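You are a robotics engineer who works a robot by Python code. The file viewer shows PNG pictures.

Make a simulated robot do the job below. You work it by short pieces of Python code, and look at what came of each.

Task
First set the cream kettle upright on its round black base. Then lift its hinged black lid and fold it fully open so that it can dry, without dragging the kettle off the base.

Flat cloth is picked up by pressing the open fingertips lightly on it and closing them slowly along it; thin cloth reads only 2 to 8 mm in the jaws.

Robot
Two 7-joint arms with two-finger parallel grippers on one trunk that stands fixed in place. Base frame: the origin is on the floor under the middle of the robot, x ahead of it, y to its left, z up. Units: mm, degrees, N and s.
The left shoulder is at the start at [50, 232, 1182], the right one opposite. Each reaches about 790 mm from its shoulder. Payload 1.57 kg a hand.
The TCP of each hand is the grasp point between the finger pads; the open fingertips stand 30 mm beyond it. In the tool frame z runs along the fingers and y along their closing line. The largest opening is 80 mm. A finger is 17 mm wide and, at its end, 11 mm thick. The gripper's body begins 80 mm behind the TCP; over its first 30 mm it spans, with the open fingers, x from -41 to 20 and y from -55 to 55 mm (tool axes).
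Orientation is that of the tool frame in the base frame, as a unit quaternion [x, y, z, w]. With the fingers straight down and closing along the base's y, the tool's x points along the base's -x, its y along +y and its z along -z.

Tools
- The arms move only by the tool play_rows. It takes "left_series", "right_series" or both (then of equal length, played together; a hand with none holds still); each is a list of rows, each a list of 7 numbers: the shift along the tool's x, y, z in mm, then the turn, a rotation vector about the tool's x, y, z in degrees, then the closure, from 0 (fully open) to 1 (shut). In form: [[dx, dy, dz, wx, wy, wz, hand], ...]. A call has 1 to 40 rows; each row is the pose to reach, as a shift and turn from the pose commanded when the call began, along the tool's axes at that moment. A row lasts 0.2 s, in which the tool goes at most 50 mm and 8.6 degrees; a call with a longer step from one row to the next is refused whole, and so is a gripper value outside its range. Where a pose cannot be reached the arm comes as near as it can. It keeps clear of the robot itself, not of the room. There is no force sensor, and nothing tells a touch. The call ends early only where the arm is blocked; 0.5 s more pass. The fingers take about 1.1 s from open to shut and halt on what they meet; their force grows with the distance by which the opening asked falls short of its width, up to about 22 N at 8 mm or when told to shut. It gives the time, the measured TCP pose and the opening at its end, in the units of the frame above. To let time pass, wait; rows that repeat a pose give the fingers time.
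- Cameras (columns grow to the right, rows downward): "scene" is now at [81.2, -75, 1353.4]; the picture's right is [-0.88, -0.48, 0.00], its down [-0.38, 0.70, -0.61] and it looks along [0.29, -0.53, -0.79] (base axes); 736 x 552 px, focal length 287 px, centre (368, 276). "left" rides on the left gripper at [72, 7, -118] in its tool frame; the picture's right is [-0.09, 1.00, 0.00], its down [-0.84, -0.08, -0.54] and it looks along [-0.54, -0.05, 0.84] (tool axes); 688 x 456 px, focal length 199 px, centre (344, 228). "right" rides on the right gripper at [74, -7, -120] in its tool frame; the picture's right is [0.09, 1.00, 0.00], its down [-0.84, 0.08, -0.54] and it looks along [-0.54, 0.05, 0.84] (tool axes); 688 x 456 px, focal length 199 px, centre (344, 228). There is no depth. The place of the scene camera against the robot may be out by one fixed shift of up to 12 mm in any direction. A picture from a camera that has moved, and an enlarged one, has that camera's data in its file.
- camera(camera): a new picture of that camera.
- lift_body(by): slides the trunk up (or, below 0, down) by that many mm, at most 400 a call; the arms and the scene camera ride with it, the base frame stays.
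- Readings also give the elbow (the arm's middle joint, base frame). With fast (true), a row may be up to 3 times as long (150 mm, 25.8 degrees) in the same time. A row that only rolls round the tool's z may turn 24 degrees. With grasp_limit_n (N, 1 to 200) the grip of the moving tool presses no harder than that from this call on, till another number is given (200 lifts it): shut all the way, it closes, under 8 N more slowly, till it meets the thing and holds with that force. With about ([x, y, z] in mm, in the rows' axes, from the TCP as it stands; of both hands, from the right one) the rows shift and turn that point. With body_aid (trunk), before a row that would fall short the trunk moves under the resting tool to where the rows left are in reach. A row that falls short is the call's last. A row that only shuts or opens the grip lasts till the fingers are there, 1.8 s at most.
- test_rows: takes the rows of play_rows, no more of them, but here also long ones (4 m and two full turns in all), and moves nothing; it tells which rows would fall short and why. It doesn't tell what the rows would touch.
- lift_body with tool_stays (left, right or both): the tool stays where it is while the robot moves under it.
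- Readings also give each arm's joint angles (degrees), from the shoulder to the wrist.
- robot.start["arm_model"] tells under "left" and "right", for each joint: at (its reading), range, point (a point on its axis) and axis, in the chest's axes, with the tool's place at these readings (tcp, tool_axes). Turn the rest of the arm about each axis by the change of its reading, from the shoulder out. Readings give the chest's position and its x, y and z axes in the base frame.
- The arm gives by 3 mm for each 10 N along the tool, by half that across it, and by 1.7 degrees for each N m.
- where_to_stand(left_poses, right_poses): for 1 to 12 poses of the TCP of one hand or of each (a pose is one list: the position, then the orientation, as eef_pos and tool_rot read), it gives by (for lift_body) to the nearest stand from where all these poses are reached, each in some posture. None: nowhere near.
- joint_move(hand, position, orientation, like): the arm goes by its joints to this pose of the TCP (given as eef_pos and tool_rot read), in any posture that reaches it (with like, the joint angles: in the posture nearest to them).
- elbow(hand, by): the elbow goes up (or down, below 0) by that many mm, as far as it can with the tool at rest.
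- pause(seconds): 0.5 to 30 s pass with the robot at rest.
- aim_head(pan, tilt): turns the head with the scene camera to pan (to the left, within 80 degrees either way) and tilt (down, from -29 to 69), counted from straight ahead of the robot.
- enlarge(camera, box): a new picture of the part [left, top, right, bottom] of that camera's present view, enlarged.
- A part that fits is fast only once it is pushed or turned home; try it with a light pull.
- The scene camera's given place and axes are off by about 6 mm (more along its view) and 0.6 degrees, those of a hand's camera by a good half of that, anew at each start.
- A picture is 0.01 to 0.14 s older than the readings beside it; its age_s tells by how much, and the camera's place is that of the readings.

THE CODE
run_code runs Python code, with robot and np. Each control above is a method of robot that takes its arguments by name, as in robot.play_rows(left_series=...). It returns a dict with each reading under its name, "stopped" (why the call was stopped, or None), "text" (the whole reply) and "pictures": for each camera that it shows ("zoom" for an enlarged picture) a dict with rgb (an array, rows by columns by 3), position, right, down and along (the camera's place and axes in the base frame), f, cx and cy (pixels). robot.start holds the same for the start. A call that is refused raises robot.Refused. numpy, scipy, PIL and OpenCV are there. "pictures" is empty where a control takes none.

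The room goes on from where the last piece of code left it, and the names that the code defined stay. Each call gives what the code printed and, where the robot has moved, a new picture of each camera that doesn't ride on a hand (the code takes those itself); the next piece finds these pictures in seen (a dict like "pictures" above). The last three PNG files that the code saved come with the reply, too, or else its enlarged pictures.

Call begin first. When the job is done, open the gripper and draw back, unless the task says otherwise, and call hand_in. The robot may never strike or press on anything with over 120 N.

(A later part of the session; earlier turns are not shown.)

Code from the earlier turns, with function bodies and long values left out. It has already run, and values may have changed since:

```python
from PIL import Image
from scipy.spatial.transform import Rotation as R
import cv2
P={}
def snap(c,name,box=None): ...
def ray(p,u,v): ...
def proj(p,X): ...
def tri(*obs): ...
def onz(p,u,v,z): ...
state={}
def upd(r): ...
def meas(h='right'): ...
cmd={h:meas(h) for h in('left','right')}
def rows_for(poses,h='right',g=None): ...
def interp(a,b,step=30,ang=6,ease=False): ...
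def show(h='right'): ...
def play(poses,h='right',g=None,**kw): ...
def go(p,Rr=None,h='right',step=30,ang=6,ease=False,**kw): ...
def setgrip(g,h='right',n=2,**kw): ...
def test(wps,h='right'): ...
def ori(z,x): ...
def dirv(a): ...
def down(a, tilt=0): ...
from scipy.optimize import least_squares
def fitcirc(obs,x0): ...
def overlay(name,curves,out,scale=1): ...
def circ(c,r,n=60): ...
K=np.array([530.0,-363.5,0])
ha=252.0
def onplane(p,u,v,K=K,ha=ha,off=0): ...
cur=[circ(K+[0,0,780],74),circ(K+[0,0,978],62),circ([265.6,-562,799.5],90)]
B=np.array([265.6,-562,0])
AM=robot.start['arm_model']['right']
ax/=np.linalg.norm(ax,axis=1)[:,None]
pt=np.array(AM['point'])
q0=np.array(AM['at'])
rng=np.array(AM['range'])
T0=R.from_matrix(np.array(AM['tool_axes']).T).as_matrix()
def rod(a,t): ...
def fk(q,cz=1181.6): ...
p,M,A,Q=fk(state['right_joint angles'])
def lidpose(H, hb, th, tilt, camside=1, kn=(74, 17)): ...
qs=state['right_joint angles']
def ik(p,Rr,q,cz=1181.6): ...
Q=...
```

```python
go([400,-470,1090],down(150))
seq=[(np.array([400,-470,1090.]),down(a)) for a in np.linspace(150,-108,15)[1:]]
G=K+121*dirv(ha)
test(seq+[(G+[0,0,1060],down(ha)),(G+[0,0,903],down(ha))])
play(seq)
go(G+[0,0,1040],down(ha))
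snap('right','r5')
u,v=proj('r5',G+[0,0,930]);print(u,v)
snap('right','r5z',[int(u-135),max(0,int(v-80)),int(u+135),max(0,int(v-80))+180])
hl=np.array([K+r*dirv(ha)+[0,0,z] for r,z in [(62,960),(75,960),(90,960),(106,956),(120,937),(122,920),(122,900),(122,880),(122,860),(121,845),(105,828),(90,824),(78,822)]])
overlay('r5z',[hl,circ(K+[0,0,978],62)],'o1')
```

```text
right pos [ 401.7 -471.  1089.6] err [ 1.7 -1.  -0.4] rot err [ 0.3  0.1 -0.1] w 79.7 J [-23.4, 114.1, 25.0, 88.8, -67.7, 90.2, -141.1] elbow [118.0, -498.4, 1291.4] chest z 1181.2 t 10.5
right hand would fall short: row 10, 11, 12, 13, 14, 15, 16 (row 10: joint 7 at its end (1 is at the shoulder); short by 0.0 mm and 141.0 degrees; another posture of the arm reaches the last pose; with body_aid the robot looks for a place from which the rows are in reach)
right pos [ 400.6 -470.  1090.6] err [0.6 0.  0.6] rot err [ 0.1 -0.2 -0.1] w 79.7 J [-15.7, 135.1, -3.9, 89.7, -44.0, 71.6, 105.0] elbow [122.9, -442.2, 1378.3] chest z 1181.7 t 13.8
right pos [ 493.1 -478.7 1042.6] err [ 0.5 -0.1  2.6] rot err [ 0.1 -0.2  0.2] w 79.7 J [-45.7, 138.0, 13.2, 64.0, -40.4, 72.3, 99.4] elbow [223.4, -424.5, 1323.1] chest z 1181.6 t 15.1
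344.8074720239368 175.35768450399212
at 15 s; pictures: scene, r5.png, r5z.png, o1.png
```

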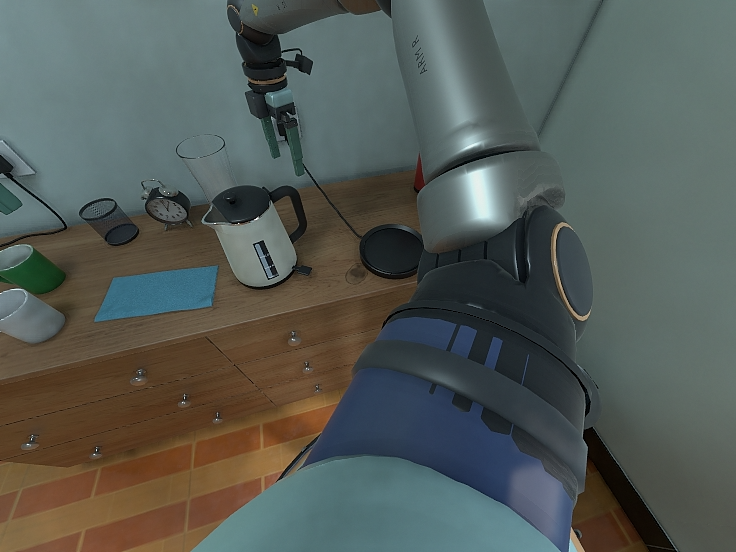

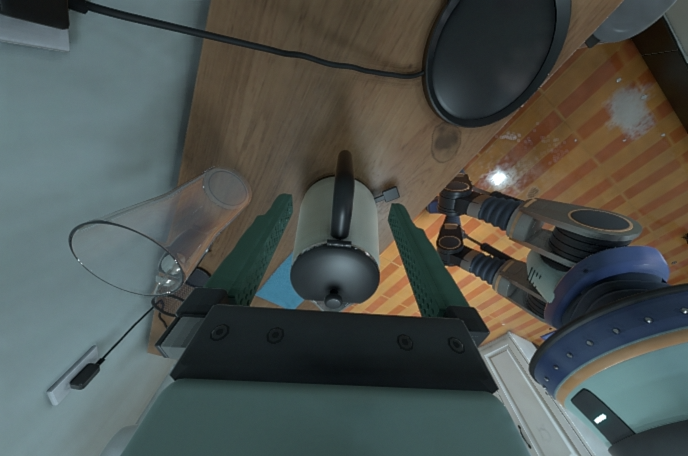

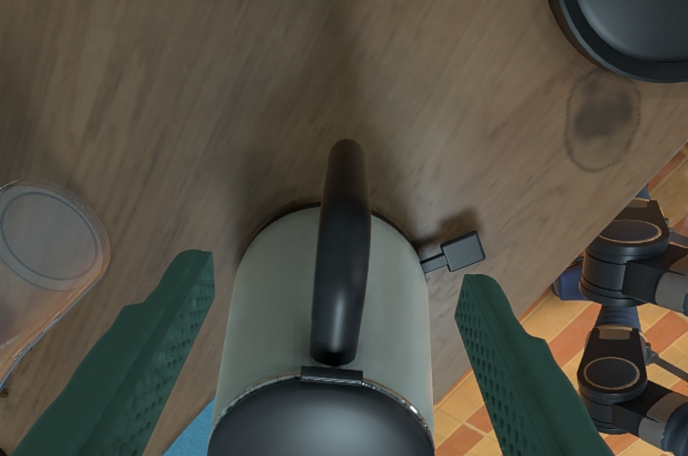

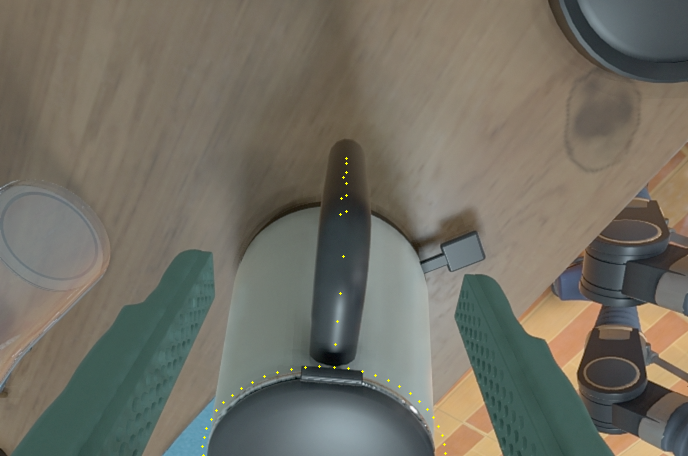

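```python
p,Rr=meas()
tips=np.array([p+Rr.apply([x,y,30]) for x in(-8.5,8.5) for y in(-40,40)])
print(proj('r5z',tips))
G=K+120.5*dirv(ha)
setgrip(0.3)
go(G+[0,0,945],down(ha),step=20)
snap('right','r6')
u,v=proj('scene' if False else seen['scene'],G+[0,0,940]);print(u,v)
snap('scene','s6',[int(u-90),int(v-90),int(u+90),int(v+45)])
```

```text
[[222.8 298.2]
 [459.6 316.5]
 [220.6 250.6]
 [470.9 271.2]]
right pos [ 493.2 -478.7 1042.5] err [ 0.6 -0.1  2.5] rot err [ 0.1 -0.2  0.2] w 55.8 J [-45.6, 138.0, 13.1, 64.1, -40.4, 72.3, 99.4] elbow [223.4, -424.5, 1323.1] chest z 1181.6 t 16.0
right pos [ 492.9 -477.8  946.4] err [0.1 0.3 1.4] rot err [ 0.2 -0.   0. ] w 55.8 J [-56.5, 136.8, 13.4, 66.2, -40.2, 59.9, 99.8] elbow [241.6, -430.3, 1287.3] chest z 1181.6 t 17.5
295.623591559272 195.77558331907315
at 17 s; pictures: scene, r6.png, s6.png
```

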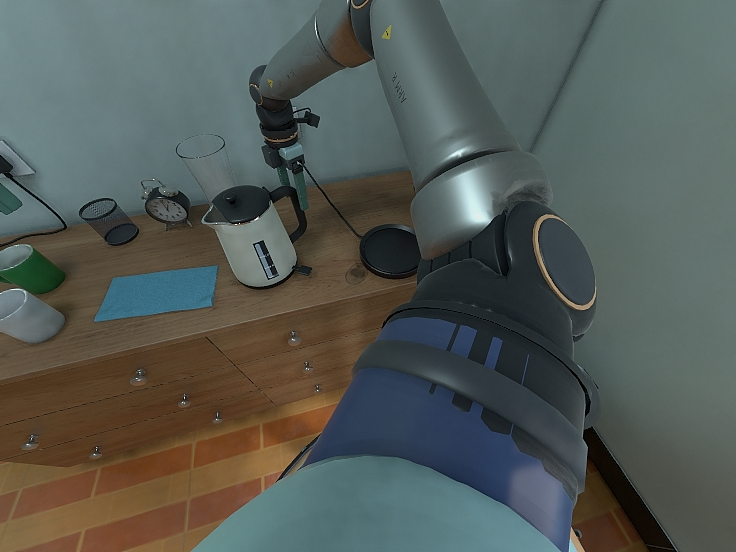

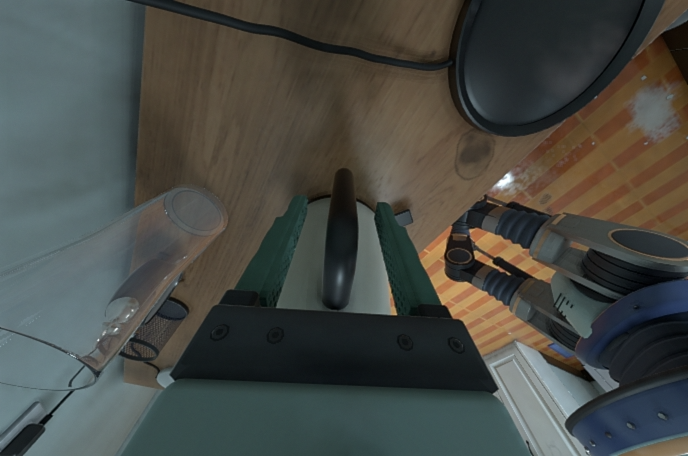

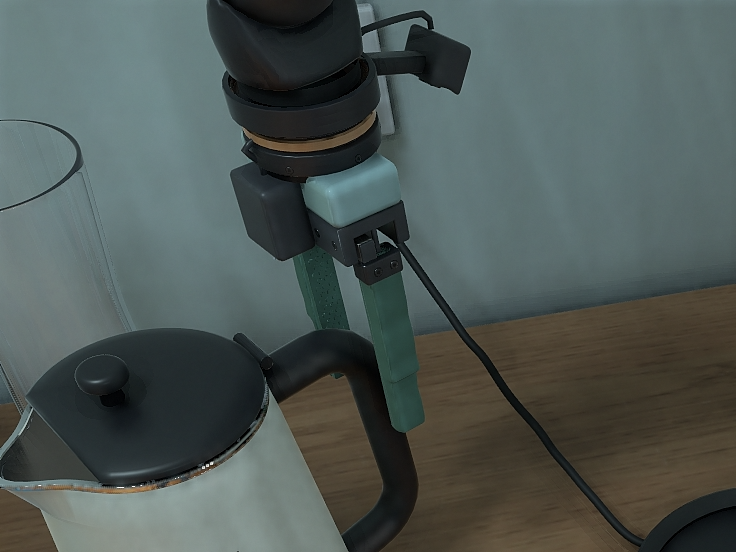

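```python
go(G+[0,0,905],down(ha),step=12)
setgrip(0.57)
snap('right','r7')
u,v=proj(seen['scene'],G+[0,0,920]);print(u,v)
snap('scene','s7',[int(u-80),int(v-60),int(u+80),int(v+60)])
snap('right','r7z',[254,160,434,340])
```

```text
right pos [ 492.5 -477.3  907.5] err [-0.3  0.8  2.5] rot err [ 0.1 -0.2  0.2] w 55.8 J [-62.4, 137.1, 14.3, 65.3, -39.5, 55.3, 99.5] elbow [254.2, -428.4, 1266.6] chest z 1181.6 t 18.7
right pos [ 492.4 -477.2  907.5] err [-0.4  0.9  2.5] rot err [ 0.1 -0.2  0.2] w 33.9 J [-62.4, 137.1, 14.3, 65.3, -39.5, 55.3, 99.5] elbow [254.2, -428.4, 1266.6] chest z 1181.6 t 19.6
297.31800880585274 202.72258665809036
at 20 s; pictures: scene, r7.png, s7.png, r7z.png
```

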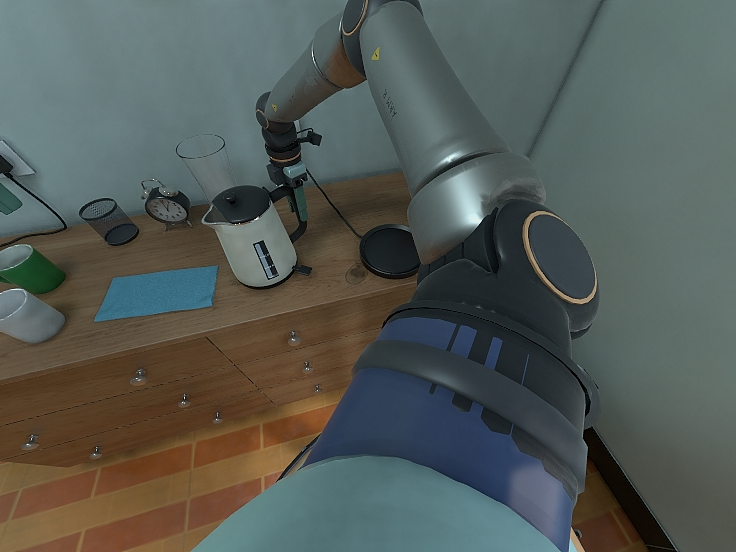

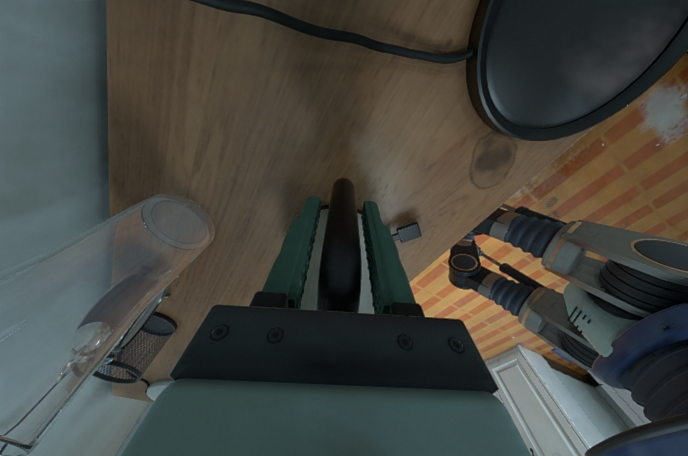

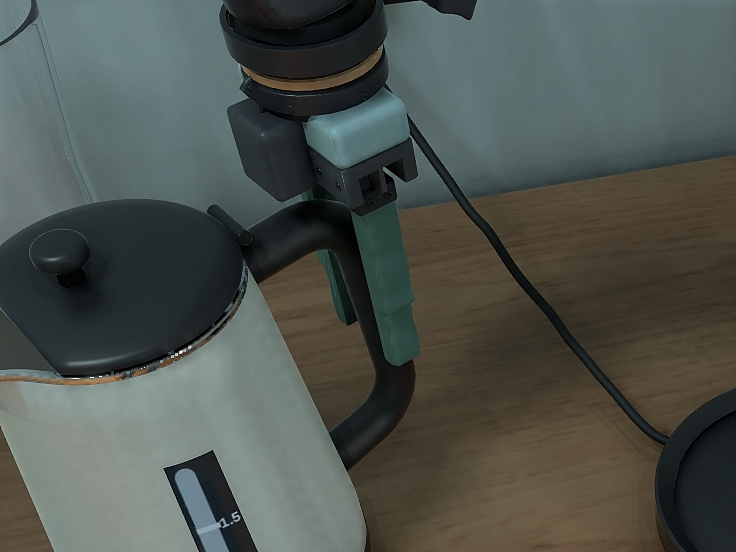

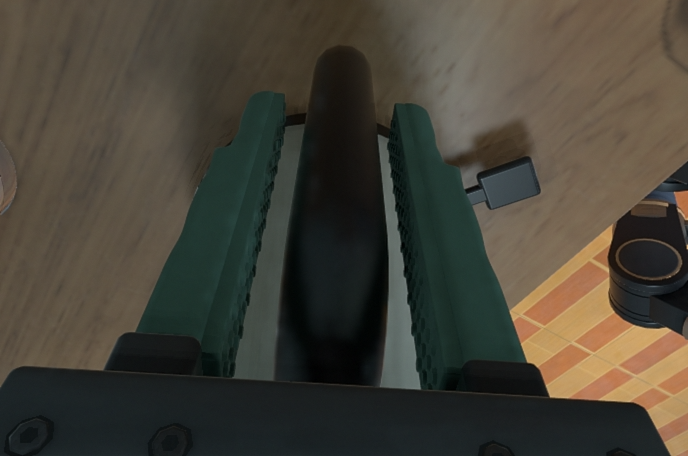

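```python
setgrip(1.0,n=4)
snap('right','r8z',[254,160,434,340])
gp0=meas()
go(G+[0,0,927],down(ha),step=4,ease=True)
snap('right','r9z',[254,160,434,340])
snap('scene','s9',[150,110,450,335])
```

```text
right pos [ 492.1 -477.2  907.5] err [-0.7  0.9  2.5] rot err [ 0.1 -0.2  0.2] w 23.7 J [-62.3, 137.1, 14.3, 65.4, -39.5, 55.3, 99.5] elbow [254.2, -428.4, 1266.6] chest z 1181.6 t 21.0
right pos [ 492.2 -477.9  929.2] err [-0.6  0.2  2.2] rot err [-0.2 -0.1  0. ] w 23.7 J [-58.8, 136.5, 14.5, 66.3, -41.3, 58.2, 100.6] elbow [245.5, -431.5, 1278.0] chest z 1181.0 t 23.2
at 23 s; pictures: scene, r8z.png, r9z.png, s9.png
```

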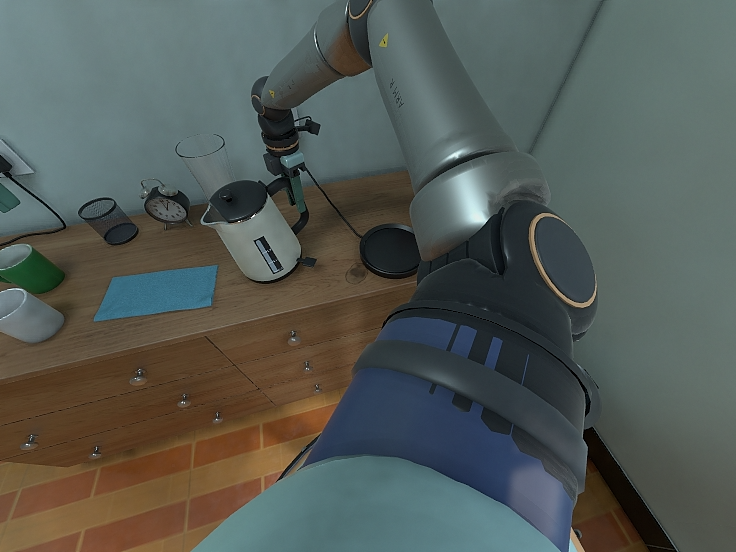

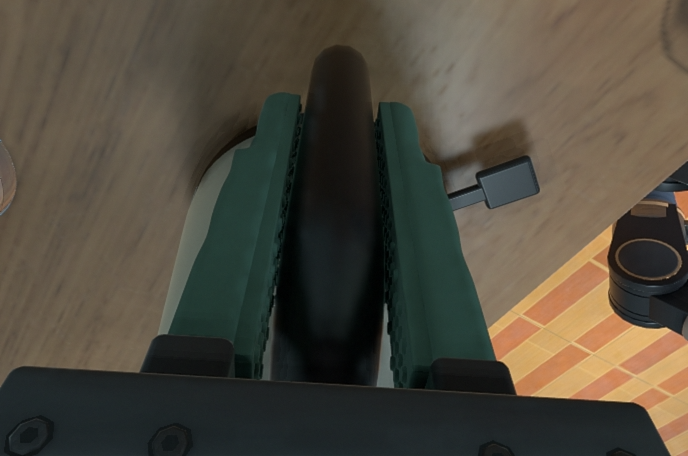

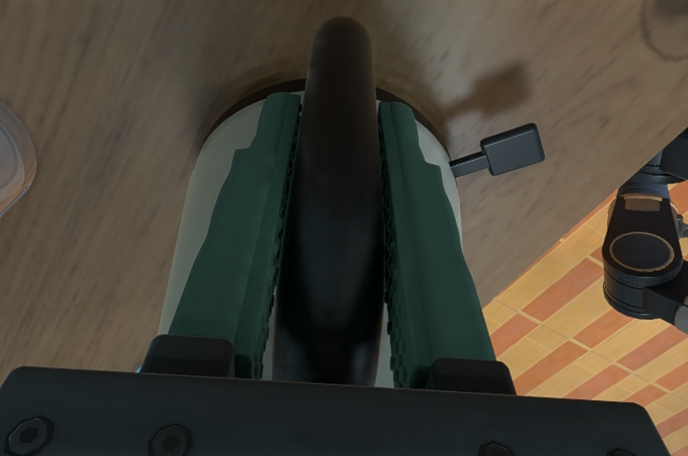

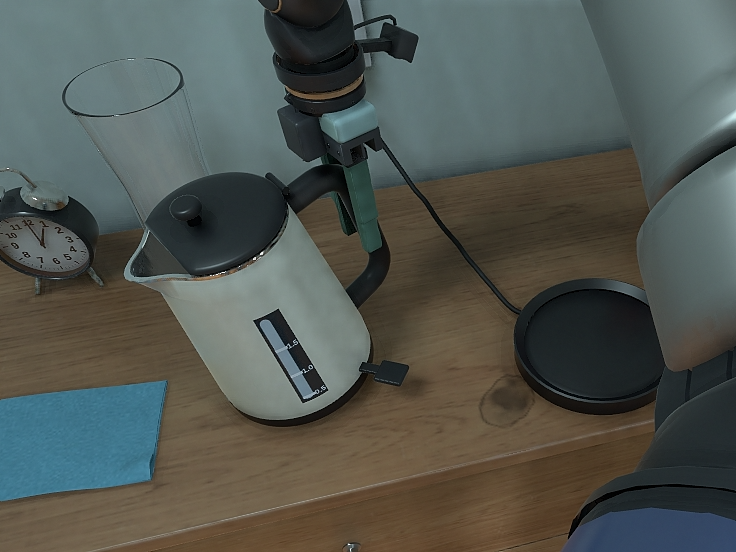

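```python
snap('right','r10z',[299,185,389,245])
snap('right','r10y',[284,240,404,320])
go(G+[0,0,905],down(ha),step=4,ease=True)
snap('right','r11z',[254,160,434,340])
```

```text
right pos [ 491.9 -478.6  906.7] err [-0.9 -0.5  1.7] rot err [ 0.5 -0.2 -0.1] w 23.8 J [-62.4, 136.3, 15.4, 64.9, -40.3, 56.3, 99.5] elbow [252.4, -432.6, 1266.2] chest z 1181.0 t 25.2
at 25 s; pictures: scene, r10z.png, r10y.png, r11z.png
```

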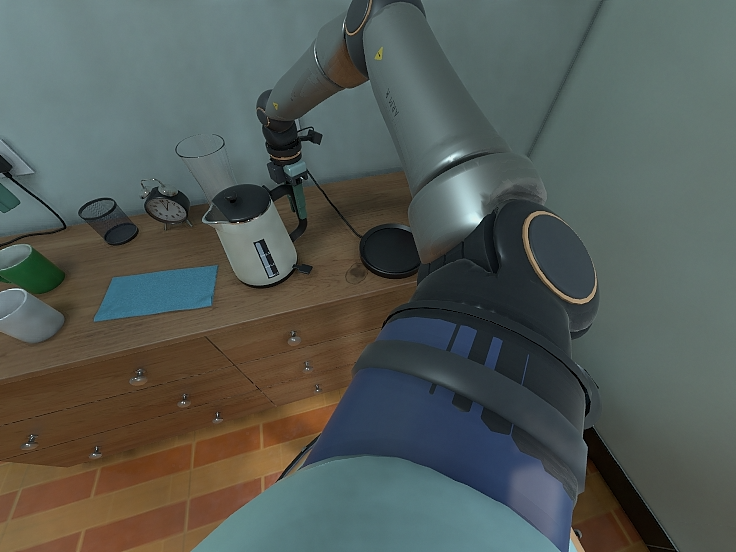

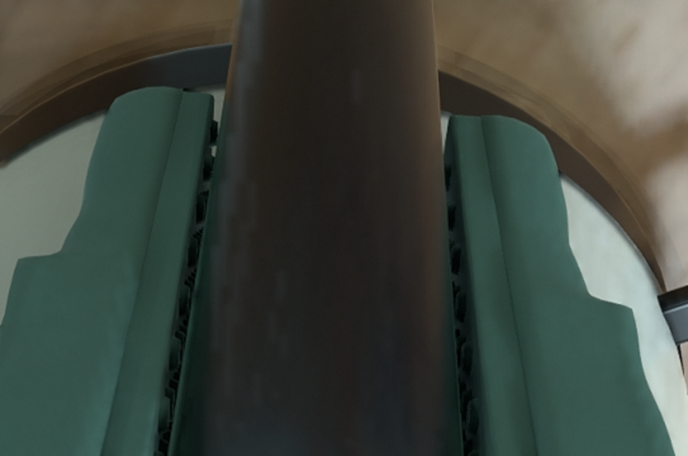

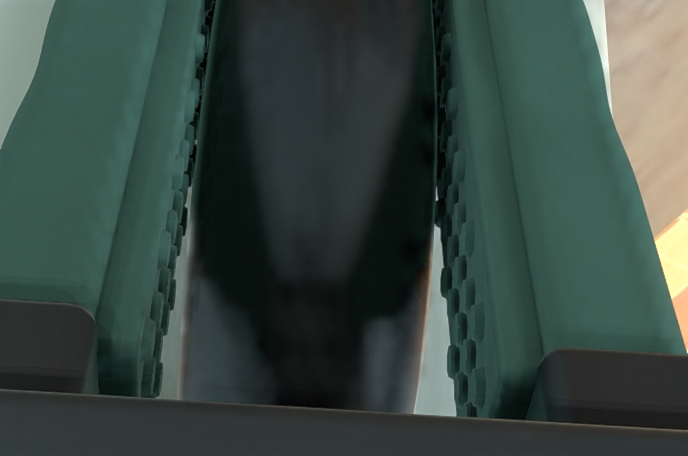

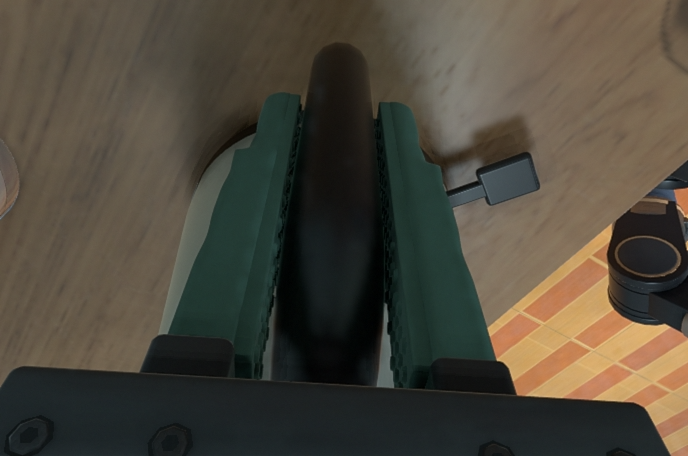

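```python
setgrip(0.3,n=3)
go(G+[0,0,1040],down(ha),step=25)
snap('right','r12z',[209,95,479,275])
def ktool(hb,al=30):
    # fingers lean by al from the vertical toward hb+90, camera on top
    a=np.radians(al);n=dirv(hb+90)
    return ori(n*np.sin(a)+[0,0,-np.cos(a)],n*np.cos(a)+[0,0,np.sin(a)])
Rg=ktool(ha);Gp=K+122*dirv(ha)+[0,0,887]
pre=Gp-Rg.apply([0,0,110])
print(pre)
mid1=pre+[0,0,60]
Bp=B+122*dirv(198)+[0,0,899]
test(interp(cmd['right'],(mid1,Rg),60,25)+[(pre,Rg),(Gp,Rg),(Gp+[0,0,60],Rg),((Gp+Bp)/2+[0,0,55],ktool(225)),(Bp+[0,0,50],ktool(198)),(Bp,ktool(198)),(Bp-ktool(198).apply([0,0,110]),ktool(198))])
q=state['right_joint angles']
for ps in [(pre,Rg),(Gp,Rg),((Gp+Bp)/2+[0,0,55],ktool(225)),(Bp+[0,0,50],ktool(198)),(Bp,ktool(198)),(Bp-ktool(198).apply([0,0,110]),ktool(198))]:
    q,e,m,Q=ik(*ps,q);print(q,round(e,1),round(m),Q[3],Q[5])
```

```text
right pos [ 493.1 -476.6  906.2] err [0.3 1.5 1.2] rot err [ 0.  -0.3  0. ] w 55.8 J [-62.5, 136.7, 15.3, 65.2, -40.5, 55.8, 100.0] elbow [253.6, -429.9, 1259.6] chest z 1181.0 t 26.4
right pos [ 492.7 -479.  1041.9] err [-0.1 -0.9  1.9] rot err [ 0.  -0.3  0. ] w 55.8 J [-44.9, 138.5, 12.0, 64.4, -39.4, 72.1, 99.1] elbow [223.2, -425.9, 1324.4] chest z 1181.0 t 28.2
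[ 440.  -462.5  982.3]
every row is in reach
[ -11.9  110.7   -5.9  113.3 -104.2   45.    55.4] 0.0 31 [  90.  -508.8 1277.6] [ 340.2 -430.1 1164.2]
[ -52.5  120.3   12.8   95.3 -108.7   26.2   64.8] 0.0 13 [ 182.3 -484.7 1258.8] [ 392.5 -447.1 1068.9]
[  24.4  115.8  -53.9  123.5 -120.3   45.4   83.6] 0.0 20 [  13.3 -504.8 1289.8] [ 246.7 -465.4 1129.9]
[  50.   135.8  -88.9  130.2 -124.6   44.8   92.2] 0.0 11 [-101.5 -452.2 1308.5] [ 117.1 -499.9 1130.9]
[  53.5  128.5  -99.   127.2 -137.4   44.1  101.5] 0.0 17 [ -87.3 -475.4 1279. ] [ 117.1 -499.9 1080.9]
[  79.6  146.   -88.9  143.2 -118.2   71.2   76.7] 0.0 1 [-179.5 -414.  1224.1] [ 100.1 -447.6 1176.2]
at 28 s; pictures: scene, r12z.png
```

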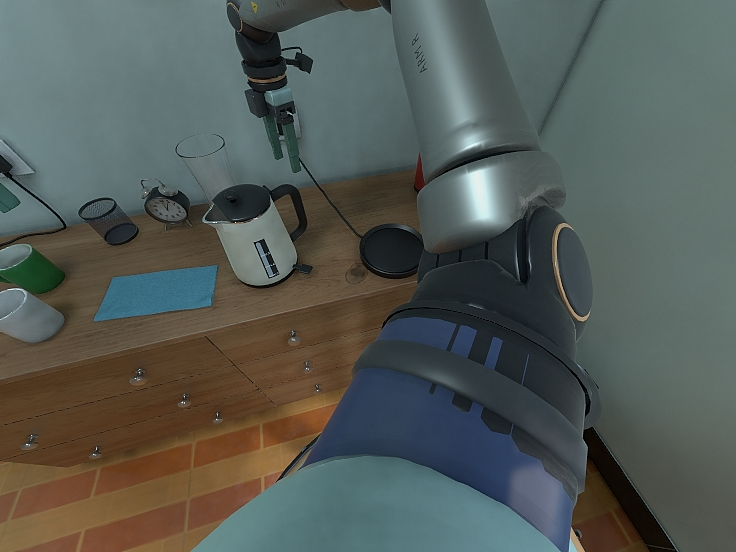

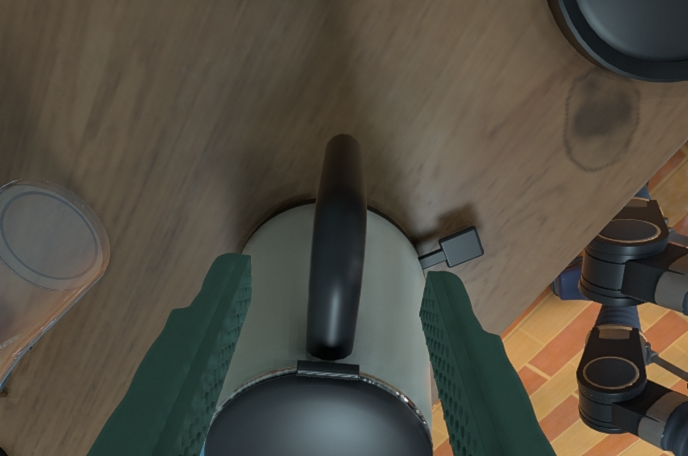

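```python
K=K+3*dirv(252)+1.5*dirv(342)
Gp=K+122*dirv(ha)+[0,0,886]
pre=Gp-Rg.apply([0,0,125])
go(pre+[0,0,60],Rg,step=25,ang=7)
setgrip(0.42)
go(pre,Rg,step=20)
snap('right','r13')
hl=np.array([K+r*dirv(ha)+[0,0,z] for r,z in [(62,960),(75,960),(90,960),(106,956),(120,937),(122,920),(122,900),(122,880),(122,860),(121,845),(105,828),(90,824),(78,822)]])
snap('right','r13z',[224,100,494,280])
overlay('r13z',[hl,circ(K+[0,0,978],58),circ(K+[0,0,780],76)],'o1')
```

```text
right pos [ 432.7 -463.5 1055.7] err [-0.7  0.   1.4] rot err [ 0.2 -0.2 -0.2] w 55.8 J [0.6, 120.7, -11.3, 113.7, -87.0, 45.9, 46.3] elbow [66.8, -488.6, 1328.3] chest z 1182.1 t 31.4
right pos [ 432.8 -463.4 1055.6] err [-0.6  0.1  1.3] rot err [ 0.3 -0.1 -0. ] w 46.9 J [0.5, 120.7, -11.3, 113.7, -87.0, 45.9, 46.3] elbow [66.8, -488.6, 1328.3] chest z 1182.1 t 32.1
right pos [ 434.  -462.7  996.6] err [0.6 0.8 2.3] rot err [ 0.3 -0.1 -0. ] w 46.9 J [-7.7, 116.8, -12.0, 114.8, -99.5, 40.3, 55.2] elbow [85.1, -497.3, 1306.4] chest z 1182.1 t 33.2
at 33 s; pictures: scene, r13.png, r13z.png, o1.png
```

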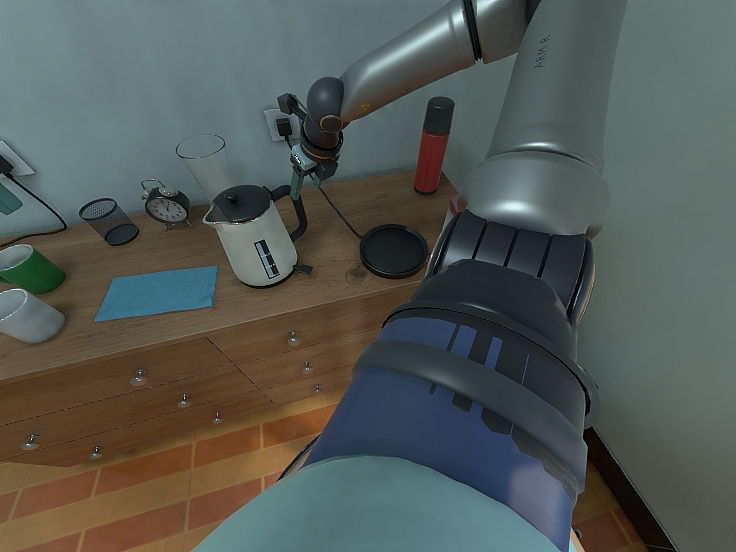

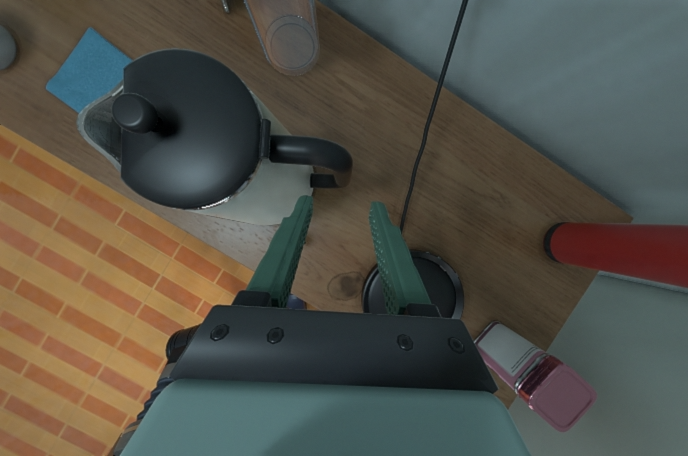

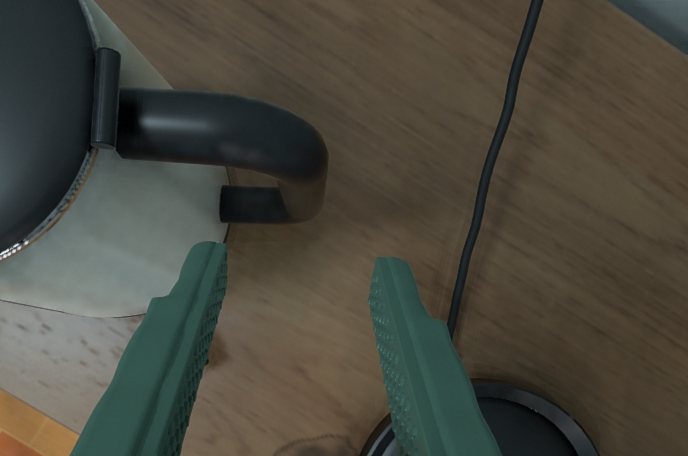

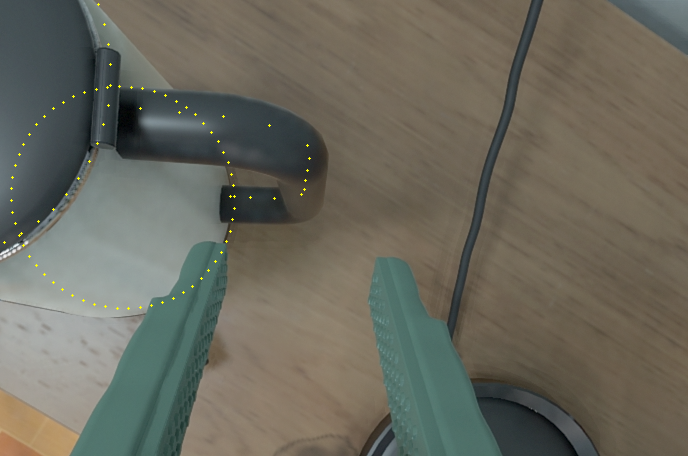

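```python
Gp=Gp-2*dirv(342)-1*dirv(252)
go(Gp-Rg.apply([0,0,55]),Rg,step=15)
snap('right','r14z',[224,100,494,280])
u,v=proj(seen['scene'],G+[0,0,910])
snap('scene','s14',[int(u-80),int(v-60),int(u+80),int(v+60)])
```

```text
right pos [ 465.6 -470.7  934.3] err [0.5 2.1 0.7] rot err [ 0.3 -0.1 -0. ] w 46.9 J [-33.7, 115.3, 3.8, 105.4, -107.6, 34.0, 61.2] elbow [136.5, -500.9, 1276.0] chest z 1182.5 t 34.7
at 35 s; pictures: scene, r14z.png, s14.png
```

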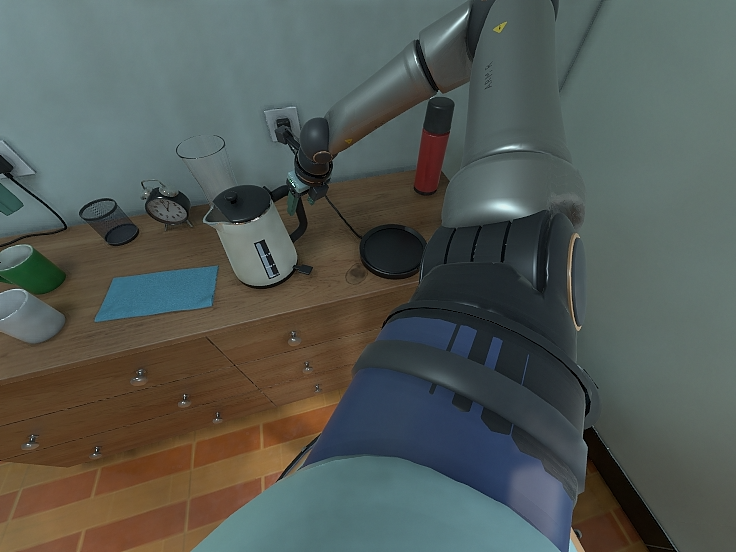

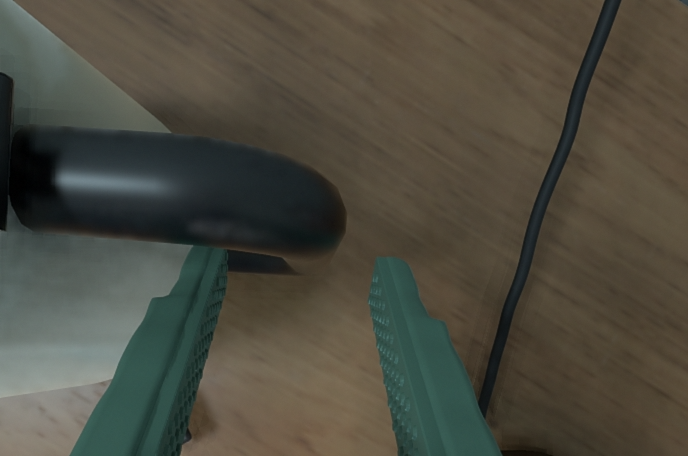

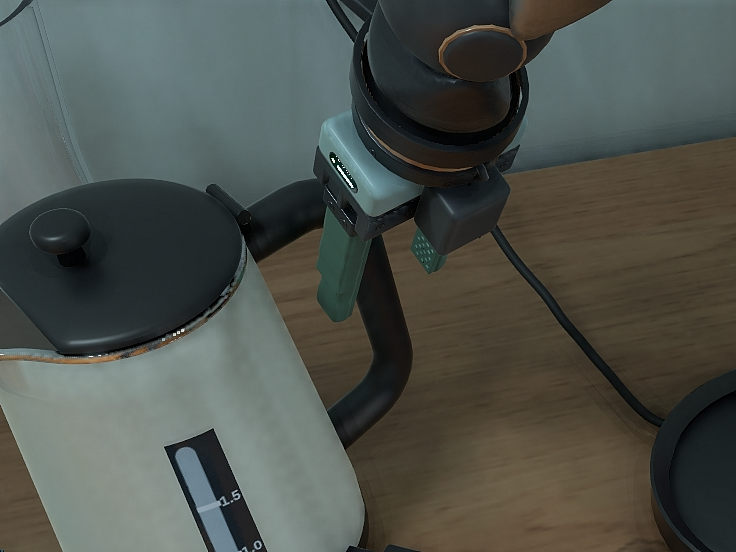

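```python
go(Gp-Rg.apply([0,0,3]),Rg,step=10)
snap('right','r15')
snap('scene','s15',[int(u-80),int(v-60),int(u+80),int(v+60)])
```

```text
right pos [ 490.8 -480.7  890.3] err [1.  0.1 1.7] rot err [ 0.3 -0.1 -0. ] w 46.9 J [-51.4, 119.6, 12.2, 95.9, -108.5, 26.4, 64.2] elbow [178.3, -485.4, 1259.3] chest z 1182.5 t 36.2
at 36 s; pictures: scene, r15.png, s15.png
```

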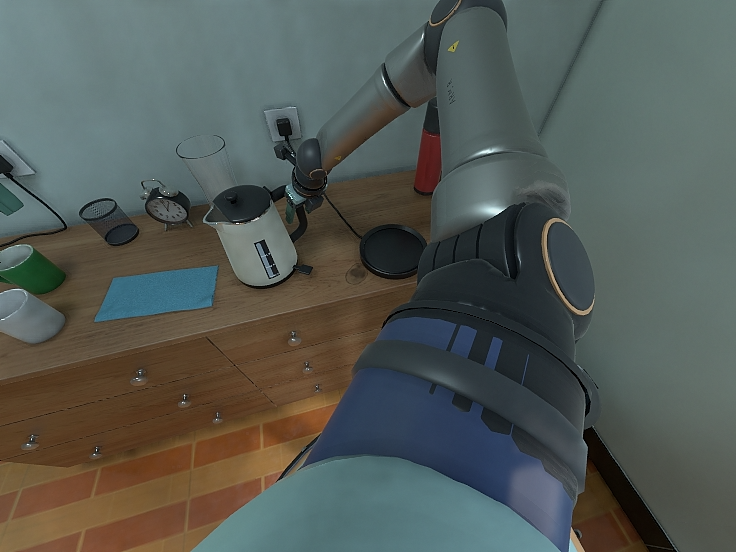

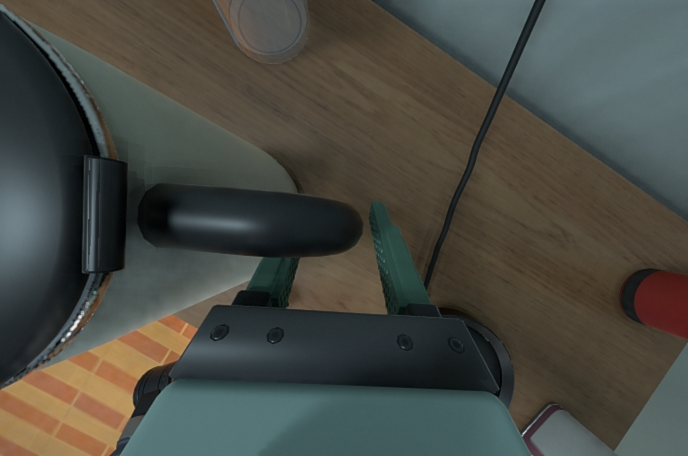

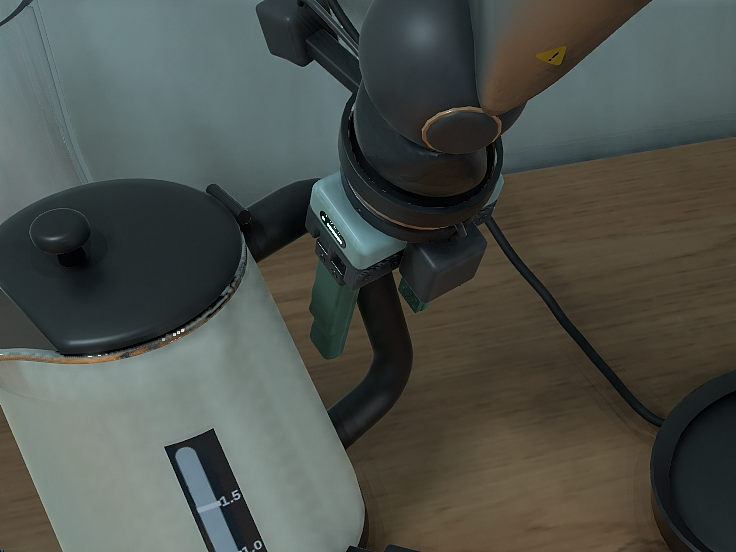

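```python
setgrip(0.66,n=2)
setgrip(1.0,n=4)
snap('right','r16')
snap('scene','s16',[150,110,450,335])
g0=meas();gc=cmd['right'][0].copy()
go(gc+[0,0,22],Rg,step=4,ease=True)
snap('right','r17')
snap('scene','s17',[150,110,450,335])
Image.fromarray(np.vstack([P['r16']['rgb'],P['r17']['rgb']])).save('o1.png')
Image.fromarray(P['s16']['rgb']).save('s16.png');Image.fromarray(P['s17']['rgb']).save('s17.png')
```

```text
right pos [ 490.8 -480.7  890.3] err [1.  0.1 1.7] rot err [ 0.3 -0.1 -0. ] w 26.8 J [-51.4, 119.6, 12.2, 95.9, -108.5, 26.4, 64.2] elbow [178.3, -485.4, 1259.3] chest z 1182.5 t 37.1
right pos [ 489.9 -481.5  889.5] err [ 0.1 -0.7  0.9] rot err [-0.7  0.3 -0.1] w 24.0 J [-51.6, 120.1, 12.3, 96.0, -109.7, 27.2, 65.3] elbow [180.3, -481.6, 1259.1] chest z 1182.5 t 38.3
right pos [ 490.  -480.9  912. ] err [ 0.2 -0.1  1.4] rot err [0.1 0.  0.2] w 24.0 J [-45.5, 118.9, 10.2, 97.6, -104.5, 29.1, 59.7] elbow [167.0, -489.9, 1269.8] chest z 1182.3 t 41.0
at 41 s; pictures: scene, o1.png, s16.png, s17.png
```

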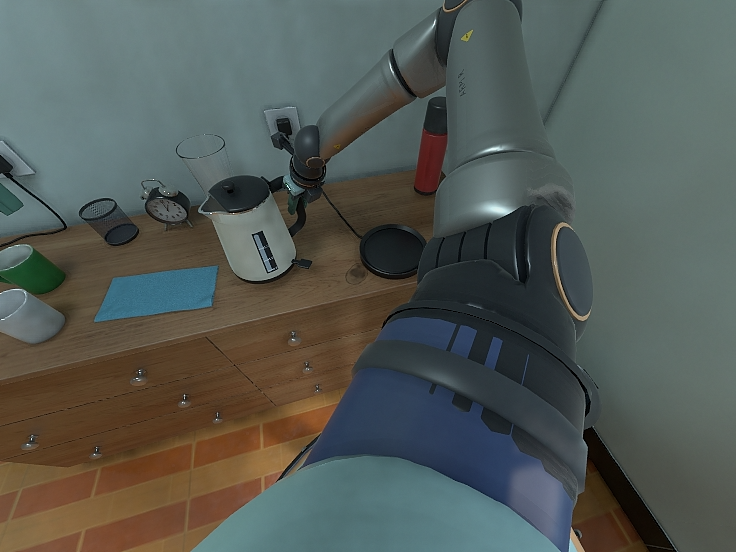

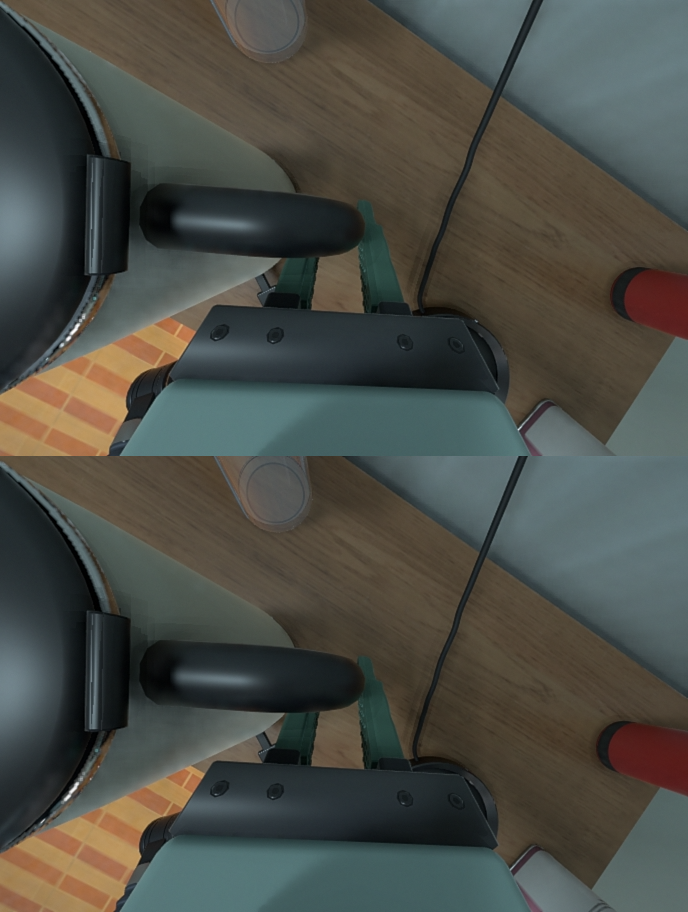

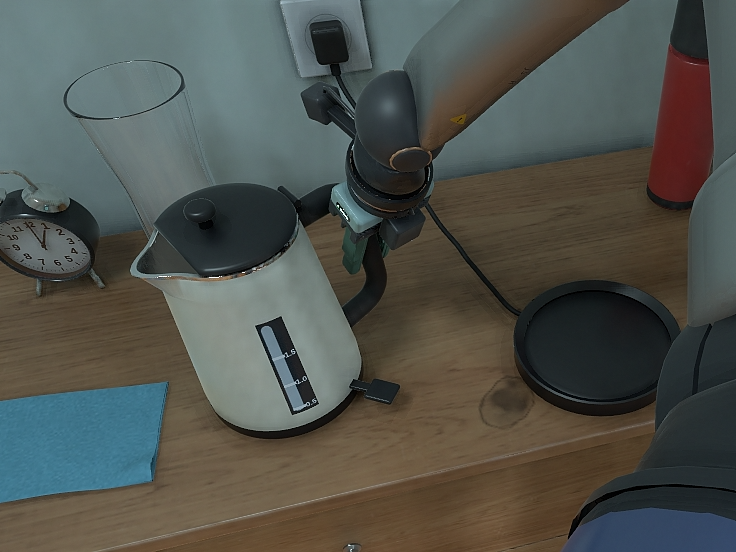

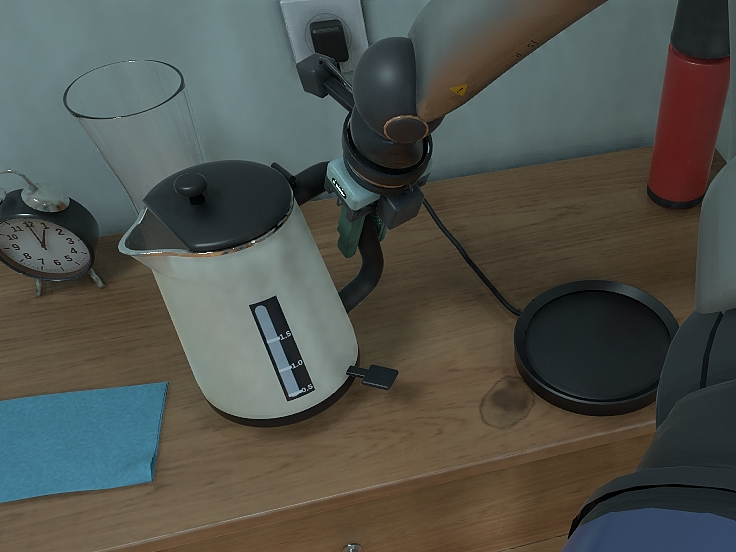

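```python
Kg=np.array([*(K-2*dirv(342))[:2],779.])
relp=g0[1].inv().apply(g0[0]-Kg)  # tcp relative to kettle bottom centre, tool axes
def kpose(c,hb):
    Rr=R.from_euler('z',hb-252,degrees=True)*g0[1]
    return np.array(c,float)+Rr.apply(relp),Rr
go(*kpose(Kg+[0,0,75],252),step=12,ease=True)
ts=(1-np.cos(np.pi*np.arange(1,29)/28))/2
path=[kpose(Kg+[0,0,75]+(B+[0,0,779]-Kg)*t,252+(199-252)*t) for t in ts]
test(path)
play(path)
snap('right','r18')
snap('scene','s18',[280,150,500,315])
```

```text
right pos [ 489.2 -481.6  965. ] err [-0.7 -0.1  0.5] rot err [ 0.5 -0.1  0. ] w 24.0 J [-33.9, 118.1, 7.7, 99.9, -96.2, 36.5, 51.4] elbow [147.0, -491.2, 1287.6] chest z 1182.3 t 43.1
every row is in reach
right pos [ 150.3 -599.   965.4] err [0.1 1.5 0.9] rot err [ 0.1 -0.1  0.2] w 24.1 J [26.2, 139.9, -79.5, 130.6, -125.6, 30.1, 104.1] elbow [-41.0, -437.8, 1375.5] chest z 1183.6 t 49.7
at 50 s; pictures: scene, r18.png, s18.png
```

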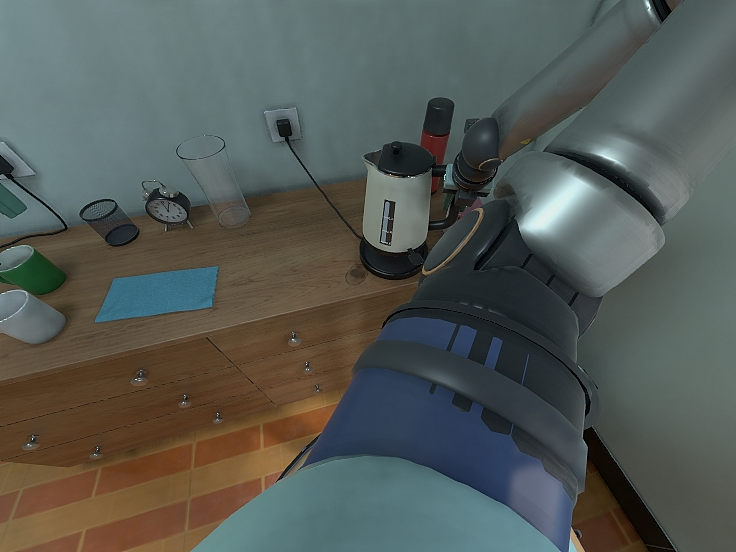

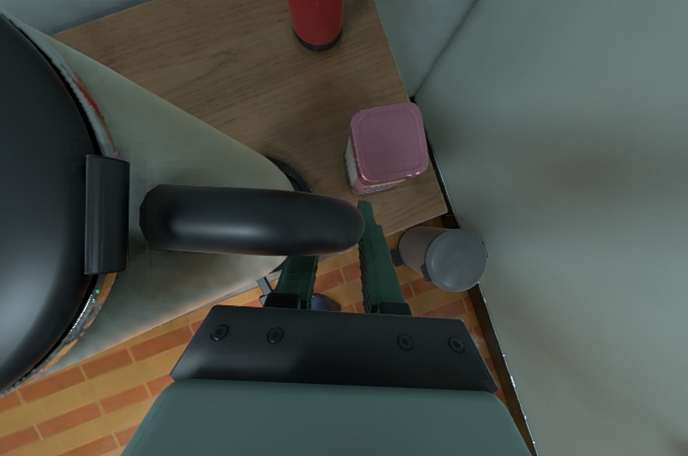

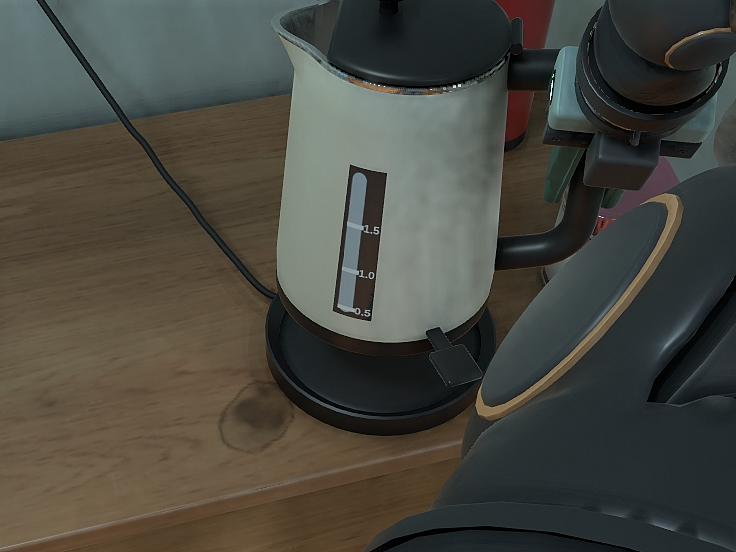

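```python
go(*kpose(B+[0,0,807],199),step=10,ease=True)
snap('right','r19z',[224,130,404,250])
snap('scene','s19',[345,215,441,287])
overlay('s19',[circ(B+[0,0,799.5],90),circ(B+[0,0,808],76)],'o1')
```

```text
right pos [ 150.2 -597.4  917.6] err [-0.   3.1  0.1] rot err [ 0.1 -0.1  0.2] w 24.1 J [32.9, 130.4, -87.6, 128.5, -138.9, 35.5, 112.1] elbow [-46.3, -467.1, 1331.8] chest z 1184.5 t 51.5
at 52 s; pictures: scene, r19z.png, s19.png, o1.png
```

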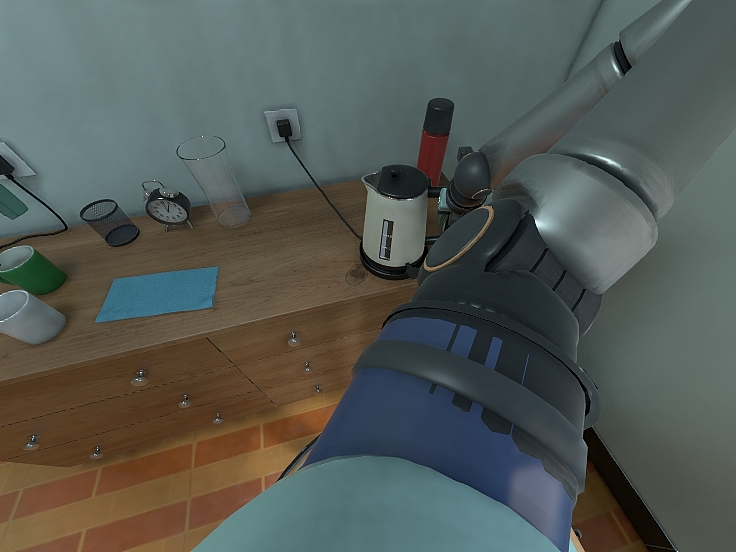

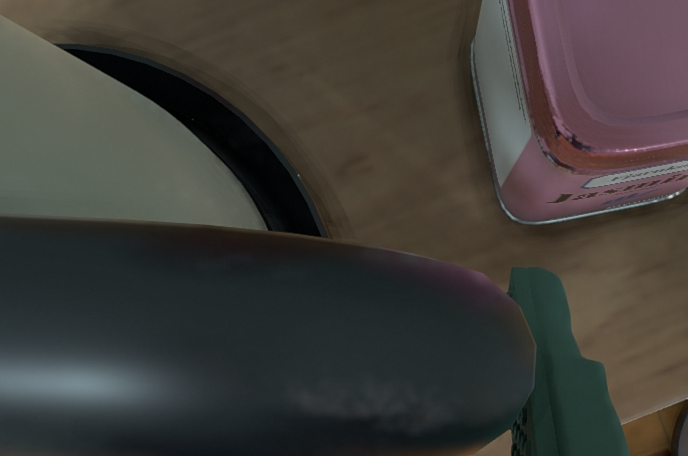

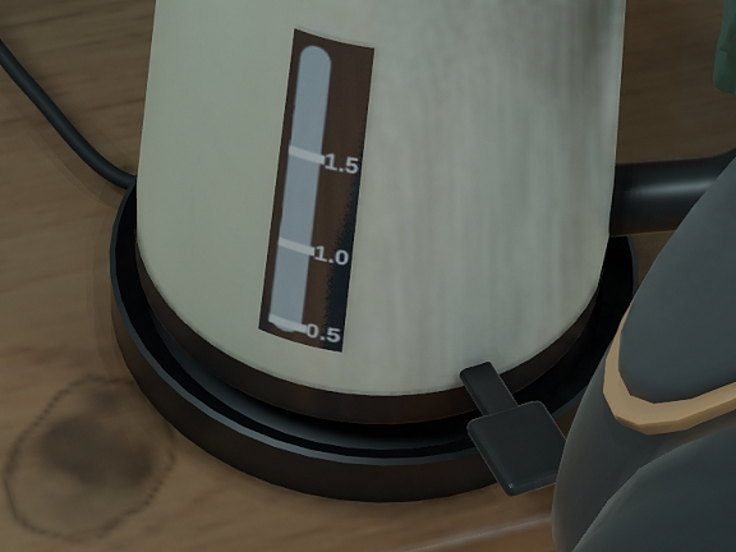

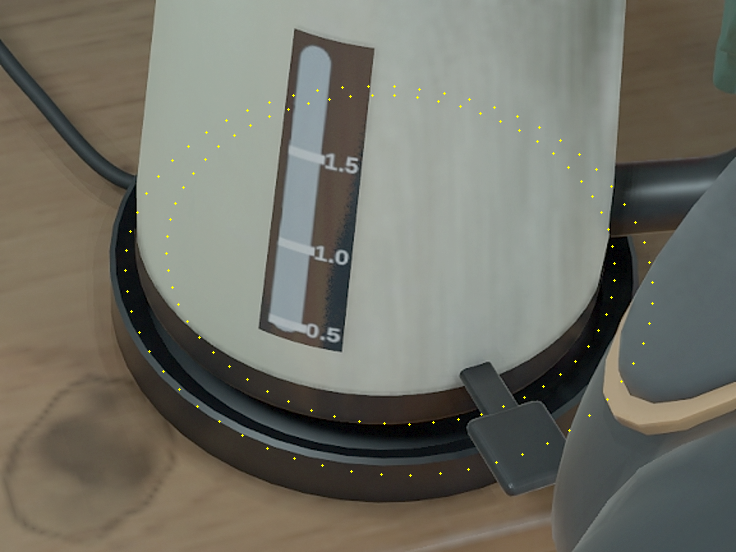

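```python
def fit2(p,L,z,x0):
    X=np.array([onz(p,u,v,z)[:2] for u,v in L])
    s=least_squares(lambda x:np.linalg.norm(X-x[:2],axis=1)-x[2],x0);return s.x,s.fun
im=P['s19']['rgb'];im=(255*(im/255.)**0.5).astype(np.uint8)
im=cv2.resize(im[180:520,80:680],None,fx=2,fy=2,interpolation=cv2.INTER_CUBIC)
Image.fromarray(im).save('o1.png')
print(fit2('s19',[(110,260),(123,320),(180,388),(280,444),(380,464),(470,457),(634,270),(628,238),(125,200)],799.5,[265,-562,90]))
print(fit2('s19',[(140,280),(165,332),(220,382),(300,414),(380,425),(460,417),(560,360),(597,310)],807,[265,-562,78]))
print(fit2('s19',[(136,235),(150,280),(200,337),(280,380),(380,396),(450,390),(540,350),(590,297),(608,245)],820,[265,-562,78]))
print(fit2('r19z',[(65,44),(130,54),(200,85),(260,133),(300,183),(328,237)],799.5,[265,-562,90]))
overlay('r19z',[circ(B+[0,0,799.5],90,120),circ(B+[0,0,820],78,120)],'o2')
```

```text
(array([ 272. , -563.5,   89.7]), array([ 0.6,  0.5, -1.3, -1. ,  0.3,  1.4, -0.3, -0.3,  0.1]))
(array([ 273.5, -562.5,   80.2]), array([-0.3,  0.3,  0.5, -0.4, -0.3,  0.5, -0.5,  0.3]))
(array([ 274.3, -563. ,   79.6]), array([-0.3,  0.2, -0. ,  0.2, -0.1,  0.3, -0.3, -0.2,  0.3]))
(array([ 265.6, -552.6,   93.9]), array([-0.2,  0.3,  0.1, -0.2, -0.2,  0.2]))
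at 52 s; pictures: o1.png, o2.png
```

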